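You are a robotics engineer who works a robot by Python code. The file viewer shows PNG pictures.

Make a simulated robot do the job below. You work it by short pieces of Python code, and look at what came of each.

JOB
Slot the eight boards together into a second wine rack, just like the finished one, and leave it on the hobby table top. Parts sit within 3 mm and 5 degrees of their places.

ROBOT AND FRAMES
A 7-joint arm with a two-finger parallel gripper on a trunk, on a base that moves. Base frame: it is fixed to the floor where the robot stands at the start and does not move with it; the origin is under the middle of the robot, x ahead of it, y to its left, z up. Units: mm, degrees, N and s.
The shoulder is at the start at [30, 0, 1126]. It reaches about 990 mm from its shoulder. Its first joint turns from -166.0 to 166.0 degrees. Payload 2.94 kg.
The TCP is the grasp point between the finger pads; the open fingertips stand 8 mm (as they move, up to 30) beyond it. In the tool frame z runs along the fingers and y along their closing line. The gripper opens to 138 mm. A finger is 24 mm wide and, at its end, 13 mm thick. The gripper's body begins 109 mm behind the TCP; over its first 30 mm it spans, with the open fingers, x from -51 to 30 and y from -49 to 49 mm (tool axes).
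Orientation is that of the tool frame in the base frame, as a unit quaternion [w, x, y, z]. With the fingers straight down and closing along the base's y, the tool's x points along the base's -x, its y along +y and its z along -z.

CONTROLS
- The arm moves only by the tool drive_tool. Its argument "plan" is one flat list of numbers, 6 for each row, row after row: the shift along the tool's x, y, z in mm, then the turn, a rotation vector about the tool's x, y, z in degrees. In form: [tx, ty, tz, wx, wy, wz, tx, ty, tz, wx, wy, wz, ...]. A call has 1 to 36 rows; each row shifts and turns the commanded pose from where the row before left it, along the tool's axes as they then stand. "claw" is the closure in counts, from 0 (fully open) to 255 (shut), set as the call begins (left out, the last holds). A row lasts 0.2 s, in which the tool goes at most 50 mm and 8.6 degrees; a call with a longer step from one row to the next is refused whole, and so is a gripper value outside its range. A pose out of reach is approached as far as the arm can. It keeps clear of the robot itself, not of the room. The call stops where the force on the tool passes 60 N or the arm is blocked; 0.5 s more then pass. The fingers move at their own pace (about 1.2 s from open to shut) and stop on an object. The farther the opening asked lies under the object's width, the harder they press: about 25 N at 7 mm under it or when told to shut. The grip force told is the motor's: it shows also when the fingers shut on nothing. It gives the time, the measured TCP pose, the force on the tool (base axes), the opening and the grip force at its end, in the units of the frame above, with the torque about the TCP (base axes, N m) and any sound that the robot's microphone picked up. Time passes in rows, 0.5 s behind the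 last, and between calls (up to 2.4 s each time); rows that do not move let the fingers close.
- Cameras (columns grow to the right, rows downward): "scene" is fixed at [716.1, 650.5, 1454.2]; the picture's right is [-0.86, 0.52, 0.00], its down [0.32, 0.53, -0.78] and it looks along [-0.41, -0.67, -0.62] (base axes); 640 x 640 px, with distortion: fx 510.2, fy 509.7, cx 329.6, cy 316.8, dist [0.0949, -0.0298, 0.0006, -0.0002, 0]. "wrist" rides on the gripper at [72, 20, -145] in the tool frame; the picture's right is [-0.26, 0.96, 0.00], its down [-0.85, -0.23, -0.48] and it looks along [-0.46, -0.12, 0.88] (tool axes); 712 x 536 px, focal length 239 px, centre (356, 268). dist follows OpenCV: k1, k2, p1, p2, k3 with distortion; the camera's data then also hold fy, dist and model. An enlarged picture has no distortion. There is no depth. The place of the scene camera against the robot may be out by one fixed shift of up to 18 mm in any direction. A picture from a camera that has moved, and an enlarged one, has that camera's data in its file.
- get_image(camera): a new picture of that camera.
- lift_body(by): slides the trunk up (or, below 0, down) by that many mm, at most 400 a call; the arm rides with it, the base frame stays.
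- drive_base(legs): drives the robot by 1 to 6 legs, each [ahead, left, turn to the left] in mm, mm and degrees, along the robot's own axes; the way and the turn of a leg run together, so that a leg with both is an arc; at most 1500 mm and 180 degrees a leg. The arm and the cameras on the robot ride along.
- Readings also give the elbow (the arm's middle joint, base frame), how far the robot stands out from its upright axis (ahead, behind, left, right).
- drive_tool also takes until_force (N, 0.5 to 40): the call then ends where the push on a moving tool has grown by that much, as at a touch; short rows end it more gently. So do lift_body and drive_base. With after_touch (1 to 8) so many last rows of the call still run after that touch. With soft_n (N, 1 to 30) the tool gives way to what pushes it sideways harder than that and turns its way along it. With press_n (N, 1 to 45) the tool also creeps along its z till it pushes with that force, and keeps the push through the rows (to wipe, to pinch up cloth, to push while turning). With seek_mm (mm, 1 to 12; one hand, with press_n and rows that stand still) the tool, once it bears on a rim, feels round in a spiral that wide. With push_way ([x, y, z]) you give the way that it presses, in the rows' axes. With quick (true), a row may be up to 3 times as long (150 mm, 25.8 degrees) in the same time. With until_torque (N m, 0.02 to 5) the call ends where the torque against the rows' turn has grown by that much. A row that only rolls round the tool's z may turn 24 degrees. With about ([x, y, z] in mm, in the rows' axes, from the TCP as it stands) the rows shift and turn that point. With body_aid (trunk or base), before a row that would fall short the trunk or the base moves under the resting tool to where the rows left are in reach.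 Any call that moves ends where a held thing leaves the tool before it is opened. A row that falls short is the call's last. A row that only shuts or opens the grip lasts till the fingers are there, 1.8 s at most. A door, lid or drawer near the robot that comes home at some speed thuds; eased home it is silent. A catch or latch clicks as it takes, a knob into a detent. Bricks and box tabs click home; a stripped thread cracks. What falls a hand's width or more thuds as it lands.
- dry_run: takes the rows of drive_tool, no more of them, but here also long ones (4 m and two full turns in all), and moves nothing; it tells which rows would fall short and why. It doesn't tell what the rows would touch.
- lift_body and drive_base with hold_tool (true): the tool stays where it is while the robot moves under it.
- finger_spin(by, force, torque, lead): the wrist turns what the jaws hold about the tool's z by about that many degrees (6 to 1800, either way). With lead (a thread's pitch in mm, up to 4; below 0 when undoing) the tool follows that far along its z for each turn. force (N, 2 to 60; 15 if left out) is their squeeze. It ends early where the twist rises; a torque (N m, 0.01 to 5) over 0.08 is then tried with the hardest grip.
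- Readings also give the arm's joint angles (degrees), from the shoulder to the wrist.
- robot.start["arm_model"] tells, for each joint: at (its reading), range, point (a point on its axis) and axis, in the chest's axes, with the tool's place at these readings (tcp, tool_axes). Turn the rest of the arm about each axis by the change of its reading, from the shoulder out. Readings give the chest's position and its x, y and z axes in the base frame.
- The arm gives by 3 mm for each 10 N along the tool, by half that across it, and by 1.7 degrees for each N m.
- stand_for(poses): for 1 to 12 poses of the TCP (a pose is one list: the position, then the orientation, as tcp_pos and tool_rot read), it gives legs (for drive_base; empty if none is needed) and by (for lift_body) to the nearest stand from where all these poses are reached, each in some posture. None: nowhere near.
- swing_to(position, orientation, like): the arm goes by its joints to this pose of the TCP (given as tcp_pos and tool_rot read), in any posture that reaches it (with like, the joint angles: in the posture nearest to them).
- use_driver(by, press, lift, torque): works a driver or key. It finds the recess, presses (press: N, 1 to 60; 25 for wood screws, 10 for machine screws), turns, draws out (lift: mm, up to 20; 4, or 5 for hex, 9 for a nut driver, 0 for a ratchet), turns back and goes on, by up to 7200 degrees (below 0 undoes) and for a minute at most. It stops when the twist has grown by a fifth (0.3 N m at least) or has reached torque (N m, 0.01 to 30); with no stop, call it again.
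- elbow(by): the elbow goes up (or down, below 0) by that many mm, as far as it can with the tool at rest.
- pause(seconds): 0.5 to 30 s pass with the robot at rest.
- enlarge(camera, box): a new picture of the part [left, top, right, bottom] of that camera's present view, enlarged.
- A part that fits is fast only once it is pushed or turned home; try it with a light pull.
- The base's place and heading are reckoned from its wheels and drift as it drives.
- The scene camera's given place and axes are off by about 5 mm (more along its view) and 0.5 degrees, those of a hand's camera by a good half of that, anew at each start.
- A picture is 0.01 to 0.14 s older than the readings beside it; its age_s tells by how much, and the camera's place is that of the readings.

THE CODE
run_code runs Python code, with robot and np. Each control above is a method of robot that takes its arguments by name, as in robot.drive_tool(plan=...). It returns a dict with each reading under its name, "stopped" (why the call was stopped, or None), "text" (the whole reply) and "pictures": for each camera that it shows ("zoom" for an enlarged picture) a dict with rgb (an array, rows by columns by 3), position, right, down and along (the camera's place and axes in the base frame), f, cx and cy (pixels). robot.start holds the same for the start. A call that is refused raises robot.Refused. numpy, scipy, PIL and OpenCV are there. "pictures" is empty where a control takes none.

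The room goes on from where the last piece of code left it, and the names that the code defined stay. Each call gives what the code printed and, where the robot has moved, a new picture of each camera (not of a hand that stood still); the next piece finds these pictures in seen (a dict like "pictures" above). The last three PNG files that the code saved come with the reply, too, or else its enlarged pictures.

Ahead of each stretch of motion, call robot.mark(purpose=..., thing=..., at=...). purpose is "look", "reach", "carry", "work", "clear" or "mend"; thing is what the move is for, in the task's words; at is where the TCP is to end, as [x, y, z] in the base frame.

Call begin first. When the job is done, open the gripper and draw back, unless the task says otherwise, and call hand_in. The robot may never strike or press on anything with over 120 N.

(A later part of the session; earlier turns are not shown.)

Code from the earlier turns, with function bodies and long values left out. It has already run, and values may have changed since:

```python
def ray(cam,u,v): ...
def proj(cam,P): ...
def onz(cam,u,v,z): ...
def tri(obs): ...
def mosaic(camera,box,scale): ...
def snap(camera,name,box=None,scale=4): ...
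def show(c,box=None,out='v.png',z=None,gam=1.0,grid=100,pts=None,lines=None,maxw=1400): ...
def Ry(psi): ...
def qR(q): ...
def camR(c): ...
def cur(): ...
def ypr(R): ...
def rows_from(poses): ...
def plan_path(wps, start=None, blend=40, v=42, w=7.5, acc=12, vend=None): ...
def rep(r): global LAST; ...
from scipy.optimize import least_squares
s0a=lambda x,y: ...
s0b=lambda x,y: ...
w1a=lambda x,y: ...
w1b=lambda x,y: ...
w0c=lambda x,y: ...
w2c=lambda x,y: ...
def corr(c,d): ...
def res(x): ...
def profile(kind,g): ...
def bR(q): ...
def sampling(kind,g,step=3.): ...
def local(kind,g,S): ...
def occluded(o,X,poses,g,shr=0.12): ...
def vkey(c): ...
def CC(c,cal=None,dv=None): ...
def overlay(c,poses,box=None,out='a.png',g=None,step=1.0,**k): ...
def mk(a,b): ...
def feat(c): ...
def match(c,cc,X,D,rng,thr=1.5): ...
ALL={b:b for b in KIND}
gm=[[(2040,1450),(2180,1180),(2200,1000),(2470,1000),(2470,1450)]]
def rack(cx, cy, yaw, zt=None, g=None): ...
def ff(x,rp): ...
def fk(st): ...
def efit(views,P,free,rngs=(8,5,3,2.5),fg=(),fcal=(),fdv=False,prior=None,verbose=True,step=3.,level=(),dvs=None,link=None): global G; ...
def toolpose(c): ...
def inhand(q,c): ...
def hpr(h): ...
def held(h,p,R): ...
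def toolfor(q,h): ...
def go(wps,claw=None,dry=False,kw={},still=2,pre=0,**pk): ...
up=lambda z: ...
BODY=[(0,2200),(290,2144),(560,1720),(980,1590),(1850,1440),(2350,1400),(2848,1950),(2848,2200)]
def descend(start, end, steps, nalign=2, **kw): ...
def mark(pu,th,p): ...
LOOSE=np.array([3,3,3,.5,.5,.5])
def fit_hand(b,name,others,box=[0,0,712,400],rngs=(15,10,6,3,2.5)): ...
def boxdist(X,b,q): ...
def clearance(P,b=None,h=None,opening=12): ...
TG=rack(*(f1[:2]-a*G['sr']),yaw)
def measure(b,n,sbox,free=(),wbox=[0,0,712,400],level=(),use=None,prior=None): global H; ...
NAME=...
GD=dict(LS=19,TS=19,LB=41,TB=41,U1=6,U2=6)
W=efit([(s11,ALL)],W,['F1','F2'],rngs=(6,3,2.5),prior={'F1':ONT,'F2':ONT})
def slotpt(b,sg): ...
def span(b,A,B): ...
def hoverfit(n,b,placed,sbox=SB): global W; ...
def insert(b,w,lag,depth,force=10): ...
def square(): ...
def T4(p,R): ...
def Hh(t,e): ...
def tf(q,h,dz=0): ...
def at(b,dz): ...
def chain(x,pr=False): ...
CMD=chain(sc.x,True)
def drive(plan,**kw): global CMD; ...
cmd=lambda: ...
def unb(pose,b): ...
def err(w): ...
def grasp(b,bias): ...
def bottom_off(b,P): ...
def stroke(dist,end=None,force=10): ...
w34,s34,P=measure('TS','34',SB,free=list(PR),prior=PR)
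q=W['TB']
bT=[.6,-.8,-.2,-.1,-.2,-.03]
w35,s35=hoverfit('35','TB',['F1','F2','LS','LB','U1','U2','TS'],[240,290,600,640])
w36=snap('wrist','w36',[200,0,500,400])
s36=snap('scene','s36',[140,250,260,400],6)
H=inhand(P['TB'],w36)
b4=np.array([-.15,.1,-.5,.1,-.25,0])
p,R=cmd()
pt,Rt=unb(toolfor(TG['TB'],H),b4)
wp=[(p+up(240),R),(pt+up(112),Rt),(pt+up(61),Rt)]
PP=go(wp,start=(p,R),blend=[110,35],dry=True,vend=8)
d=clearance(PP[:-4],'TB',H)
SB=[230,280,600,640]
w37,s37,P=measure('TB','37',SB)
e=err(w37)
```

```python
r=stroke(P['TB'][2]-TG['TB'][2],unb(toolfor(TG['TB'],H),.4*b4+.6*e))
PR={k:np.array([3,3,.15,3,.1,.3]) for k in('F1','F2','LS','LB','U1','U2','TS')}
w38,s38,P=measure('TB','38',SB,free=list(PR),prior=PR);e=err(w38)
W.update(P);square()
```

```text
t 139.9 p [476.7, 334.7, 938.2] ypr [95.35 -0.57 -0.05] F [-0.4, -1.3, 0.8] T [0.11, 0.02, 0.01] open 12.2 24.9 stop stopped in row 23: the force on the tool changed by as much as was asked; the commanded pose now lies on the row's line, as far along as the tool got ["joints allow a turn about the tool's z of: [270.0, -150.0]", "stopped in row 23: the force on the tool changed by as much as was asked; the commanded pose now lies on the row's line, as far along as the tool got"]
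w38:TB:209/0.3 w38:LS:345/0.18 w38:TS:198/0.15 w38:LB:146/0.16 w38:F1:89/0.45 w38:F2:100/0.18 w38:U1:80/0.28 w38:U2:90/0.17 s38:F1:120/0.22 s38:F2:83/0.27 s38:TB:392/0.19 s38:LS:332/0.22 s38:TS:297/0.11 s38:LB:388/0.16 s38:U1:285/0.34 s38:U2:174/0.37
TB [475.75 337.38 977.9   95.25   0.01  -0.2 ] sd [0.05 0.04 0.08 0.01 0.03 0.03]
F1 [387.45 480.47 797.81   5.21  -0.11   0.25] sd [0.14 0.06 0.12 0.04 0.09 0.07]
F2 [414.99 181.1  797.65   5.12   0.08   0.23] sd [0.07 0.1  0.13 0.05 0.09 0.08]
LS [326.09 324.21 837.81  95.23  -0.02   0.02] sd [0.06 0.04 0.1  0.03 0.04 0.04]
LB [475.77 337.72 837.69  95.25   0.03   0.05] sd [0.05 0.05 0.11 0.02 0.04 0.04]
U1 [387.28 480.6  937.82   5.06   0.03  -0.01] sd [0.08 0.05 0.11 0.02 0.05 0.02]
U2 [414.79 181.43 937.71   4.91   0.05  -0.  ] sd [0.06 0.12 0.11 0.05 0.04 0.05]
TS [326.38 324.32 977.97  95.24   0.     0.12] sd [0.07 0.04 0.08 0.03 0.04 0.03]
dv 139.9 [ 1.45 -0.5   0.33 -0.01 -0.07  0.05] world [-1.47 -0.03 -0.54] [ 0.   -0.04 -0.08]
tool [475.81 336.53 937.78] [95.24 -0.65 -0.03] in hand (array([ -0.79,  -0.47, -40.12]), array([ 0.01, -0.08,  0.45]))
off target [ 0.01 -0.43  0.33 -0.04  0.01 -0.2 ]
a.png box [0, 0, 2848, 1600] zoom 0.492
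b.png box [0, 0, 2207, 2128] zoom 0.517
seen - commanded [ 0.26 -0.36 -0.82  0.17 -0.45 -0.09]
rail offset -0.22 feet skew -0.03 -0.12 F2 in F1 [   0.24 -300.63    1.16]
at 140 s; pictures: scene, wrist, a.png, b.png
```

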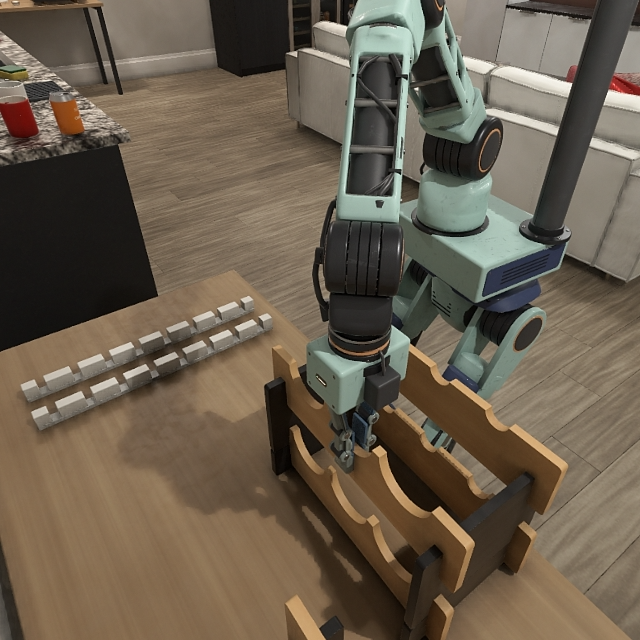

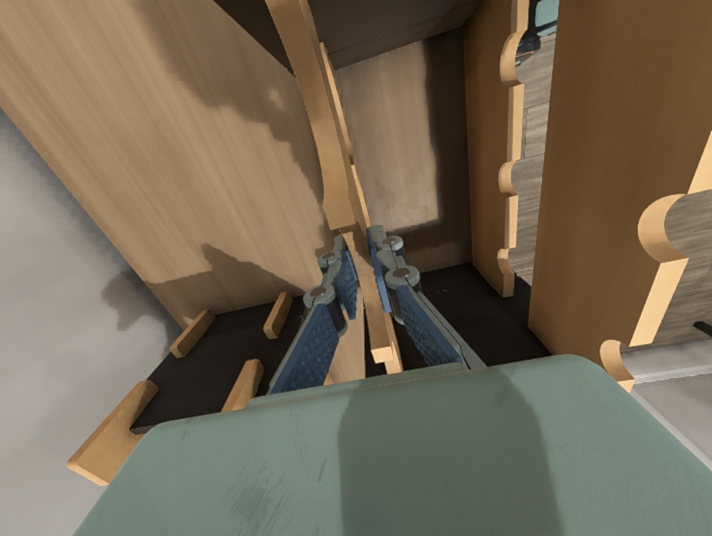

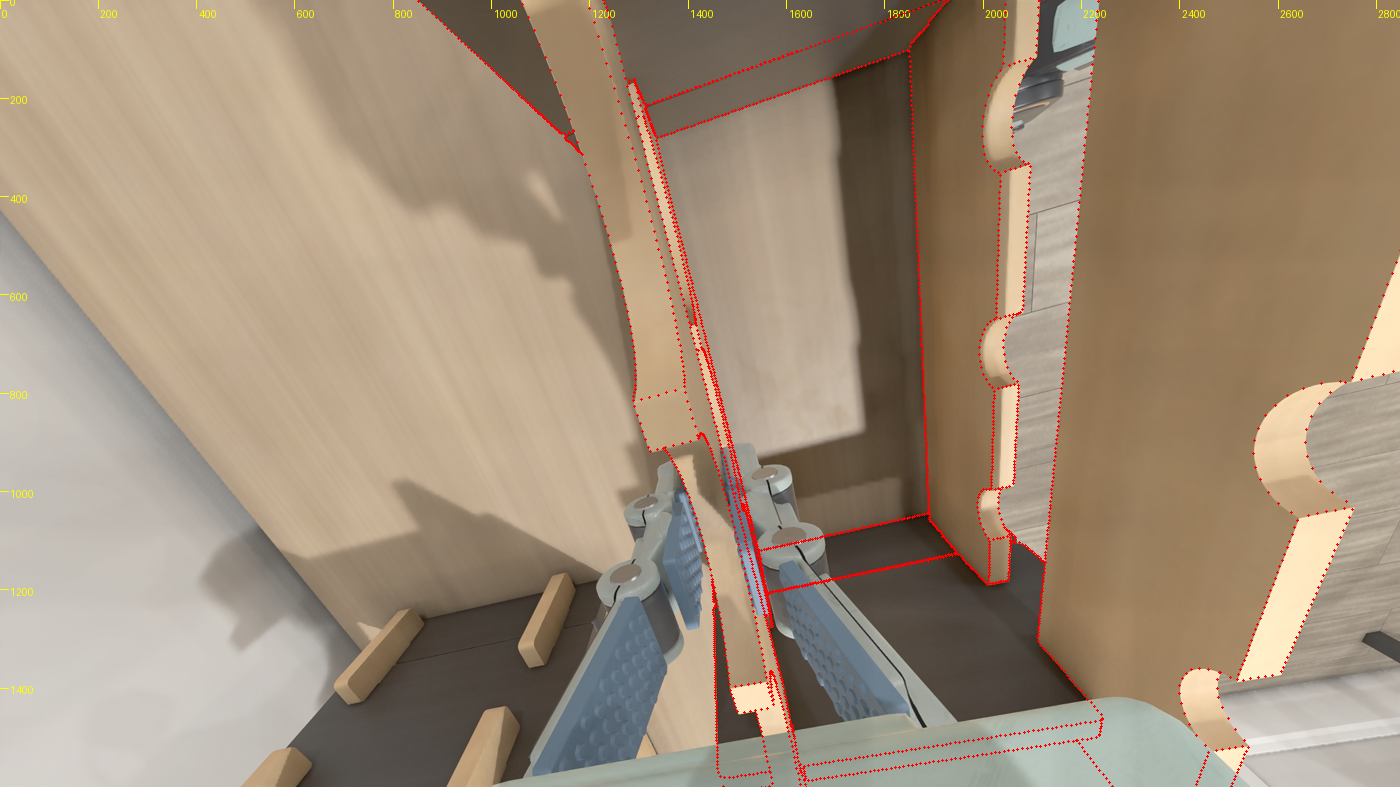

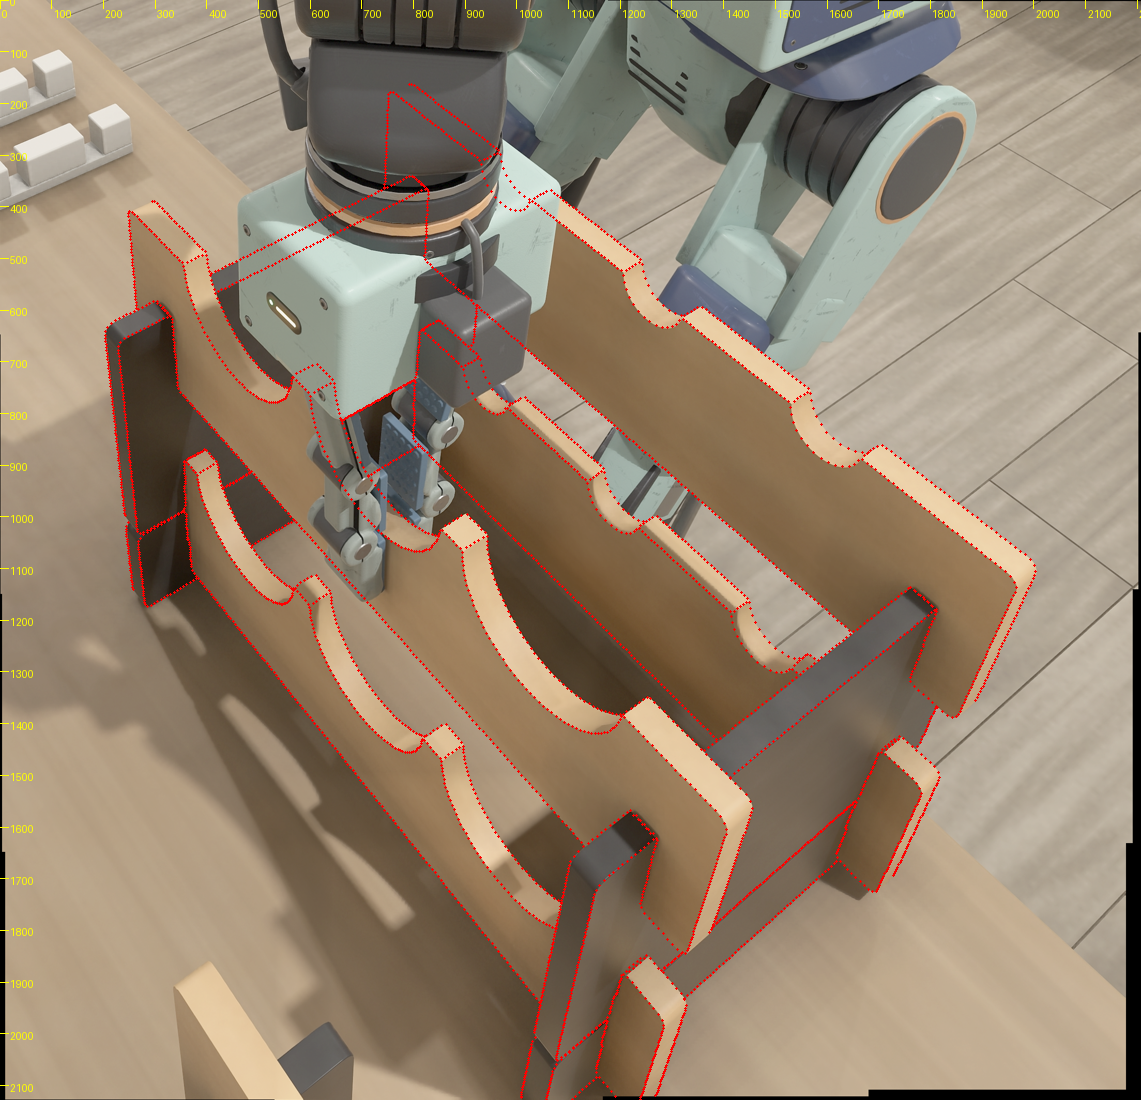

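```python
p,R=cmd();pe=np.array([430,150,1120.])
wp=[(p+up(165),R),(pe,Ry(95.3))]
d=clearance(go(wp,start=(p,R),blend=[70],dry=True),opening=138);assert min(d.values())>25
mark('clear',NAME['TB'],pe)
drive([0.]*6,claw=185)
go(wp,start=(p,R),blend=[70],claw=0)
w39=snap('wrist','w39');w39['masks']=[BODY]+gm;s39=snap('scene','s39',[10,280,600,640],6)
W=efit([(w39,ALL),(s39,ALL)],W,list(ALL),rngs=(12,8,5,3,2.5),fdv=True,dvs=LOOSE,prior={k:np.array([2,2,1,2,.5,.5]) for k in ALL})
f_=lambda x:np.concatenate([W[k][:3]-rack(*x)[k][:3] for k in ALL]);x=least_squares(f_,[400,330,95,738]).x;print('rack',x)
for k in ALL: print(k,'off',W[k]-rack(*x)[k])
overlay(s39,W,[1400,0,3500,2200],'a.png',gam=.7,step=3,grid=200);show(s39,None,'b.png',grid=0);overlay(w39,W,None,'c.png',gam=.7,step=3,grid=200)
```

```text
14 every row is in reach
12 rows; clearance {'TB': 62.6, 'LS': 93.9, 'TS': 48.9, 'LB': 94.8, 'F1': 171.6, 'F2': 170.3, 'U1': 131.3, 'U2': 120.4, 'ref': 110.5}
t 140.7 p [474.9, 336.2, 937.7] ypr [95.35 -0.57 -0.05] F [0.1, 0.1, 0.3] T [0.0, -0.04, 0.03] open 37.4 0.1 stop None ['mean force: [0.05, 0.04, 0.44]', "joints allow a turn about the tool's z of: [270.0, -150.0]"]
t 143.6 p [430.2, 148.6, 1119.1] ypr [95.27 -0.17 -0.15] F [0.4, 0.7, -0.4] T [0.03, 0.0, 0.01] open 137.8 0.1 stop None ['mean force: [-0.33, -0.42, -0.38]', "joints allow a turn about the tool's z of: [240.0, -100.0]"]
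w39:F1:106/0.36 w39:F2:147/0.23 w39:TB:366/0.18 w39:LS:303/0.18 w39:TS:395/0.17 w39:LB:340/0.22 w39:U1:251/0.25 w39:U2:298/0.3 s39:F1:120/0.22 s39:F2:120/0.3 s39:TB:444/0.19 s39:LS:389/0.13 s39:TS:417/0.09 s39:LB:393/0.16 s39:U1:285/0.36 s39:U2:277/0.34
F1 [387.16 480.37 797.62   5.18  -0.05   0.24] sd [0.18 0.08 0.27 0.05 0.21 0.07]
F2 [415.01 181.25 797.38   5.2    0.01  -0.15] sd [0.1  0.13 0.18 0.07 0.13 0.11]
TB [476.   337.36 977.73  95.27   0.03   0.09] sd [0.06 0.05 0.11 0.02 0.03 0.03]
LS [325.93 324.13 837.6   95.23   0.     0.  ] sd [0.09 0.06 0.14 0.03 0.04 0.05]
TS [326.31 324.27 977.9   95.26   0.02   0.09] sd [0.08 0.05 0.1  0.02 0.03 0.03]
LB [475.67 337.63 837.47  95.27   0.05   0.05] sd [0.07 0.06 0.15 0.02 0.05 0.04]
U1 [387.13 480.5  937.51   5.06   0.05  -0.  ] sd [0.09 0.06 0.14 0.02 0.05 0.03]
U2 [414.83 181.18 937.71   5.15   0.04  -0.04] sd [0.07 0.08 0.1  0.04 0.05 0.04]
dv 143.6 [-0.11  0.09  0.39 -0.04  0.01  0.02] world [ 0.15  0.24 -0.3 ] [ 0.04  0.01 -0.01]
rack [401.   330.84  95.26 737.95]
F1 off [-0.07 -0.11 -0.22 -0.07 -0.05  0.24]
F2 off [ 0.23  0.07 -0.46 -0.06  0.01 -0.15]
TB off [ 0.16 -0.37  0.43  0.01  0.03  0.09]
LS off [-0.24  0.18 -0.14 -0.03  0.    0.  ]
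TS off [ 0.14  0.32  0.59 -0.    0.02  0.09]
LB off [-0.18 -0.09 -0.26  0.01  0.05  0.05]
U1 off [-0.11  0.01 -0.07 -0.2   0.05 -0.  ]
U2 off [ 0.06 -0.01  0.13 -0.1   0.04 -0.04]
a.png box [1400, 0, 3500, 2134] zoom 0.515
b.png box [0, 0, 3501, 2134] zoom 0.4
c.png box [0, 0, 2848, 1600] zoom 0.492
at 144 s; pictures: scene, wrist, a.png, b.png, c.png
```

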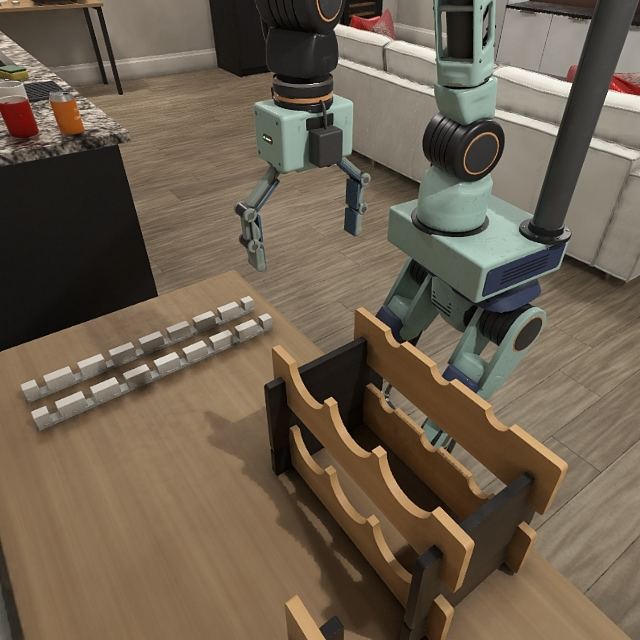

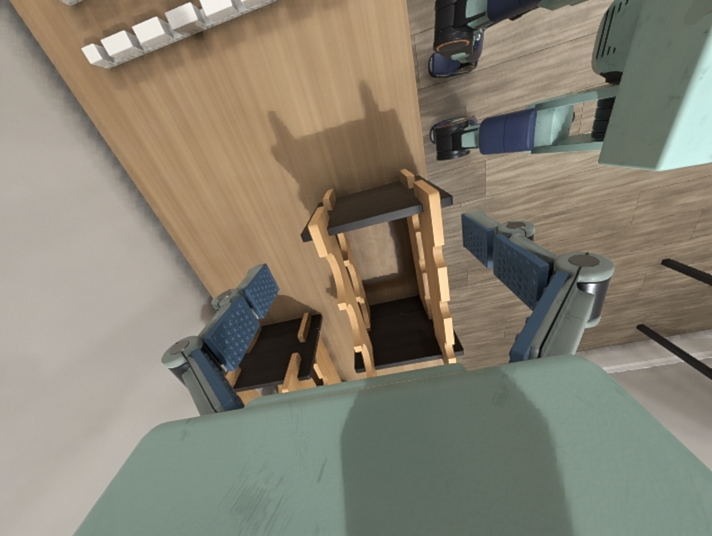

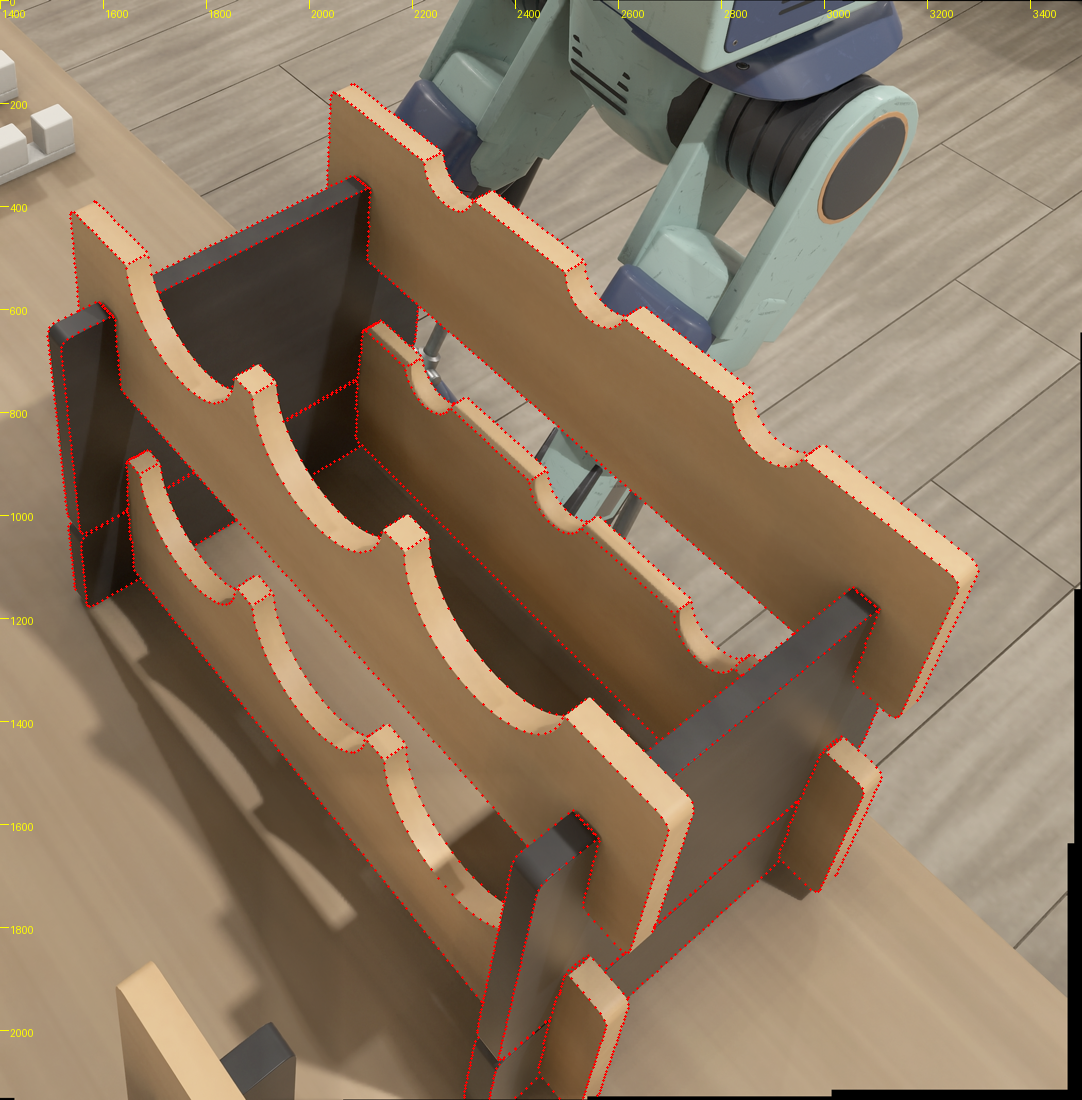

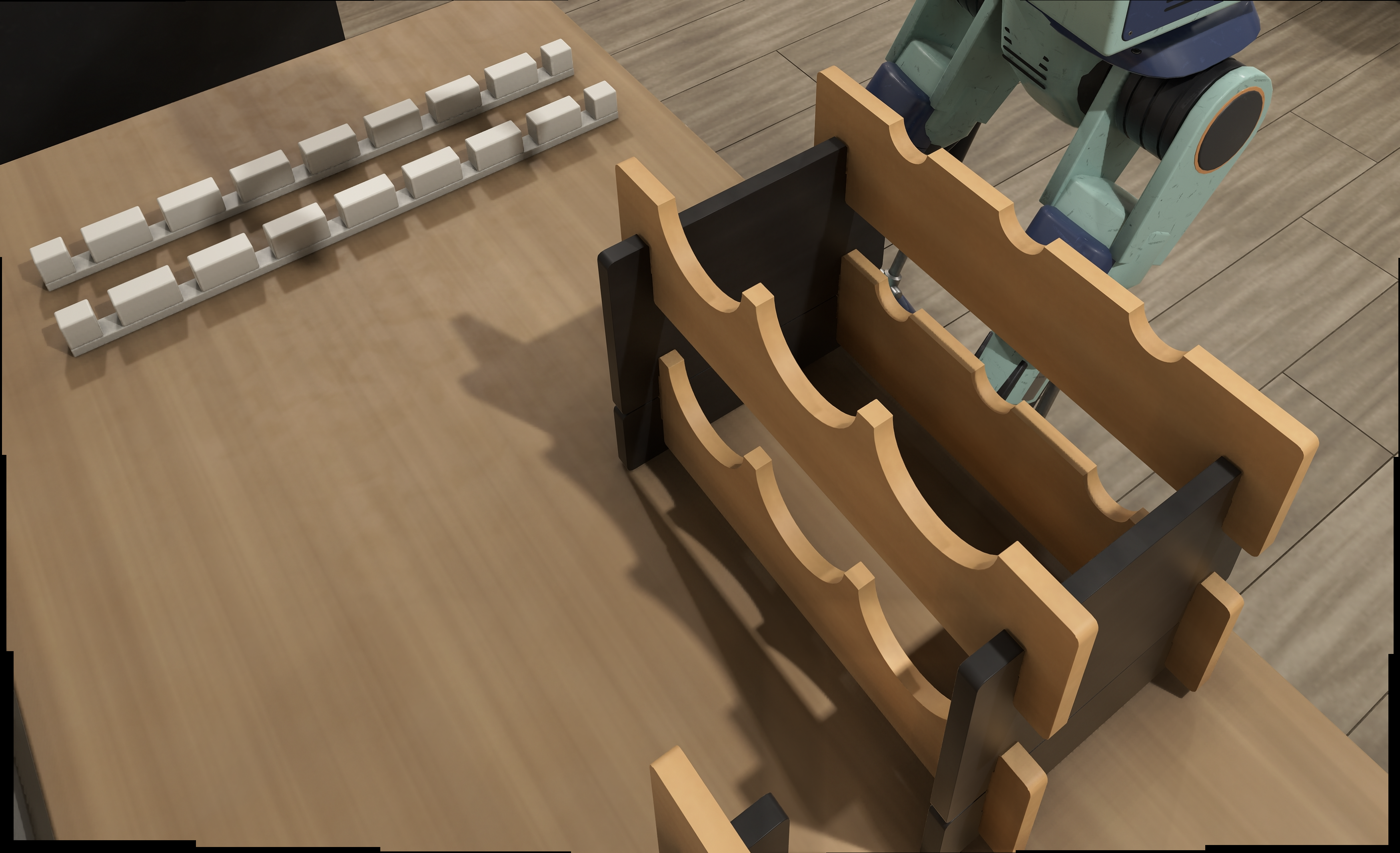

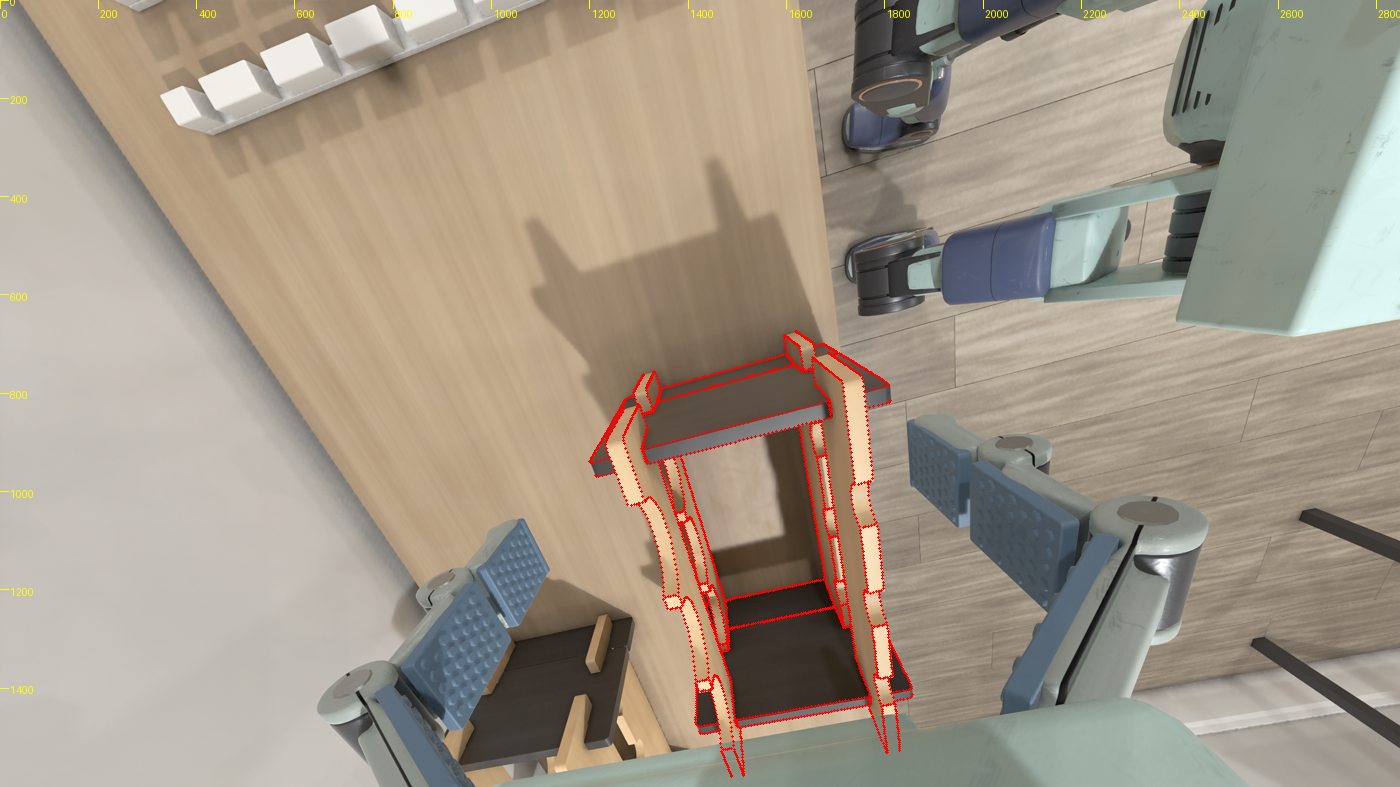

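Request:
hand_in()

```text
Handed in.
```

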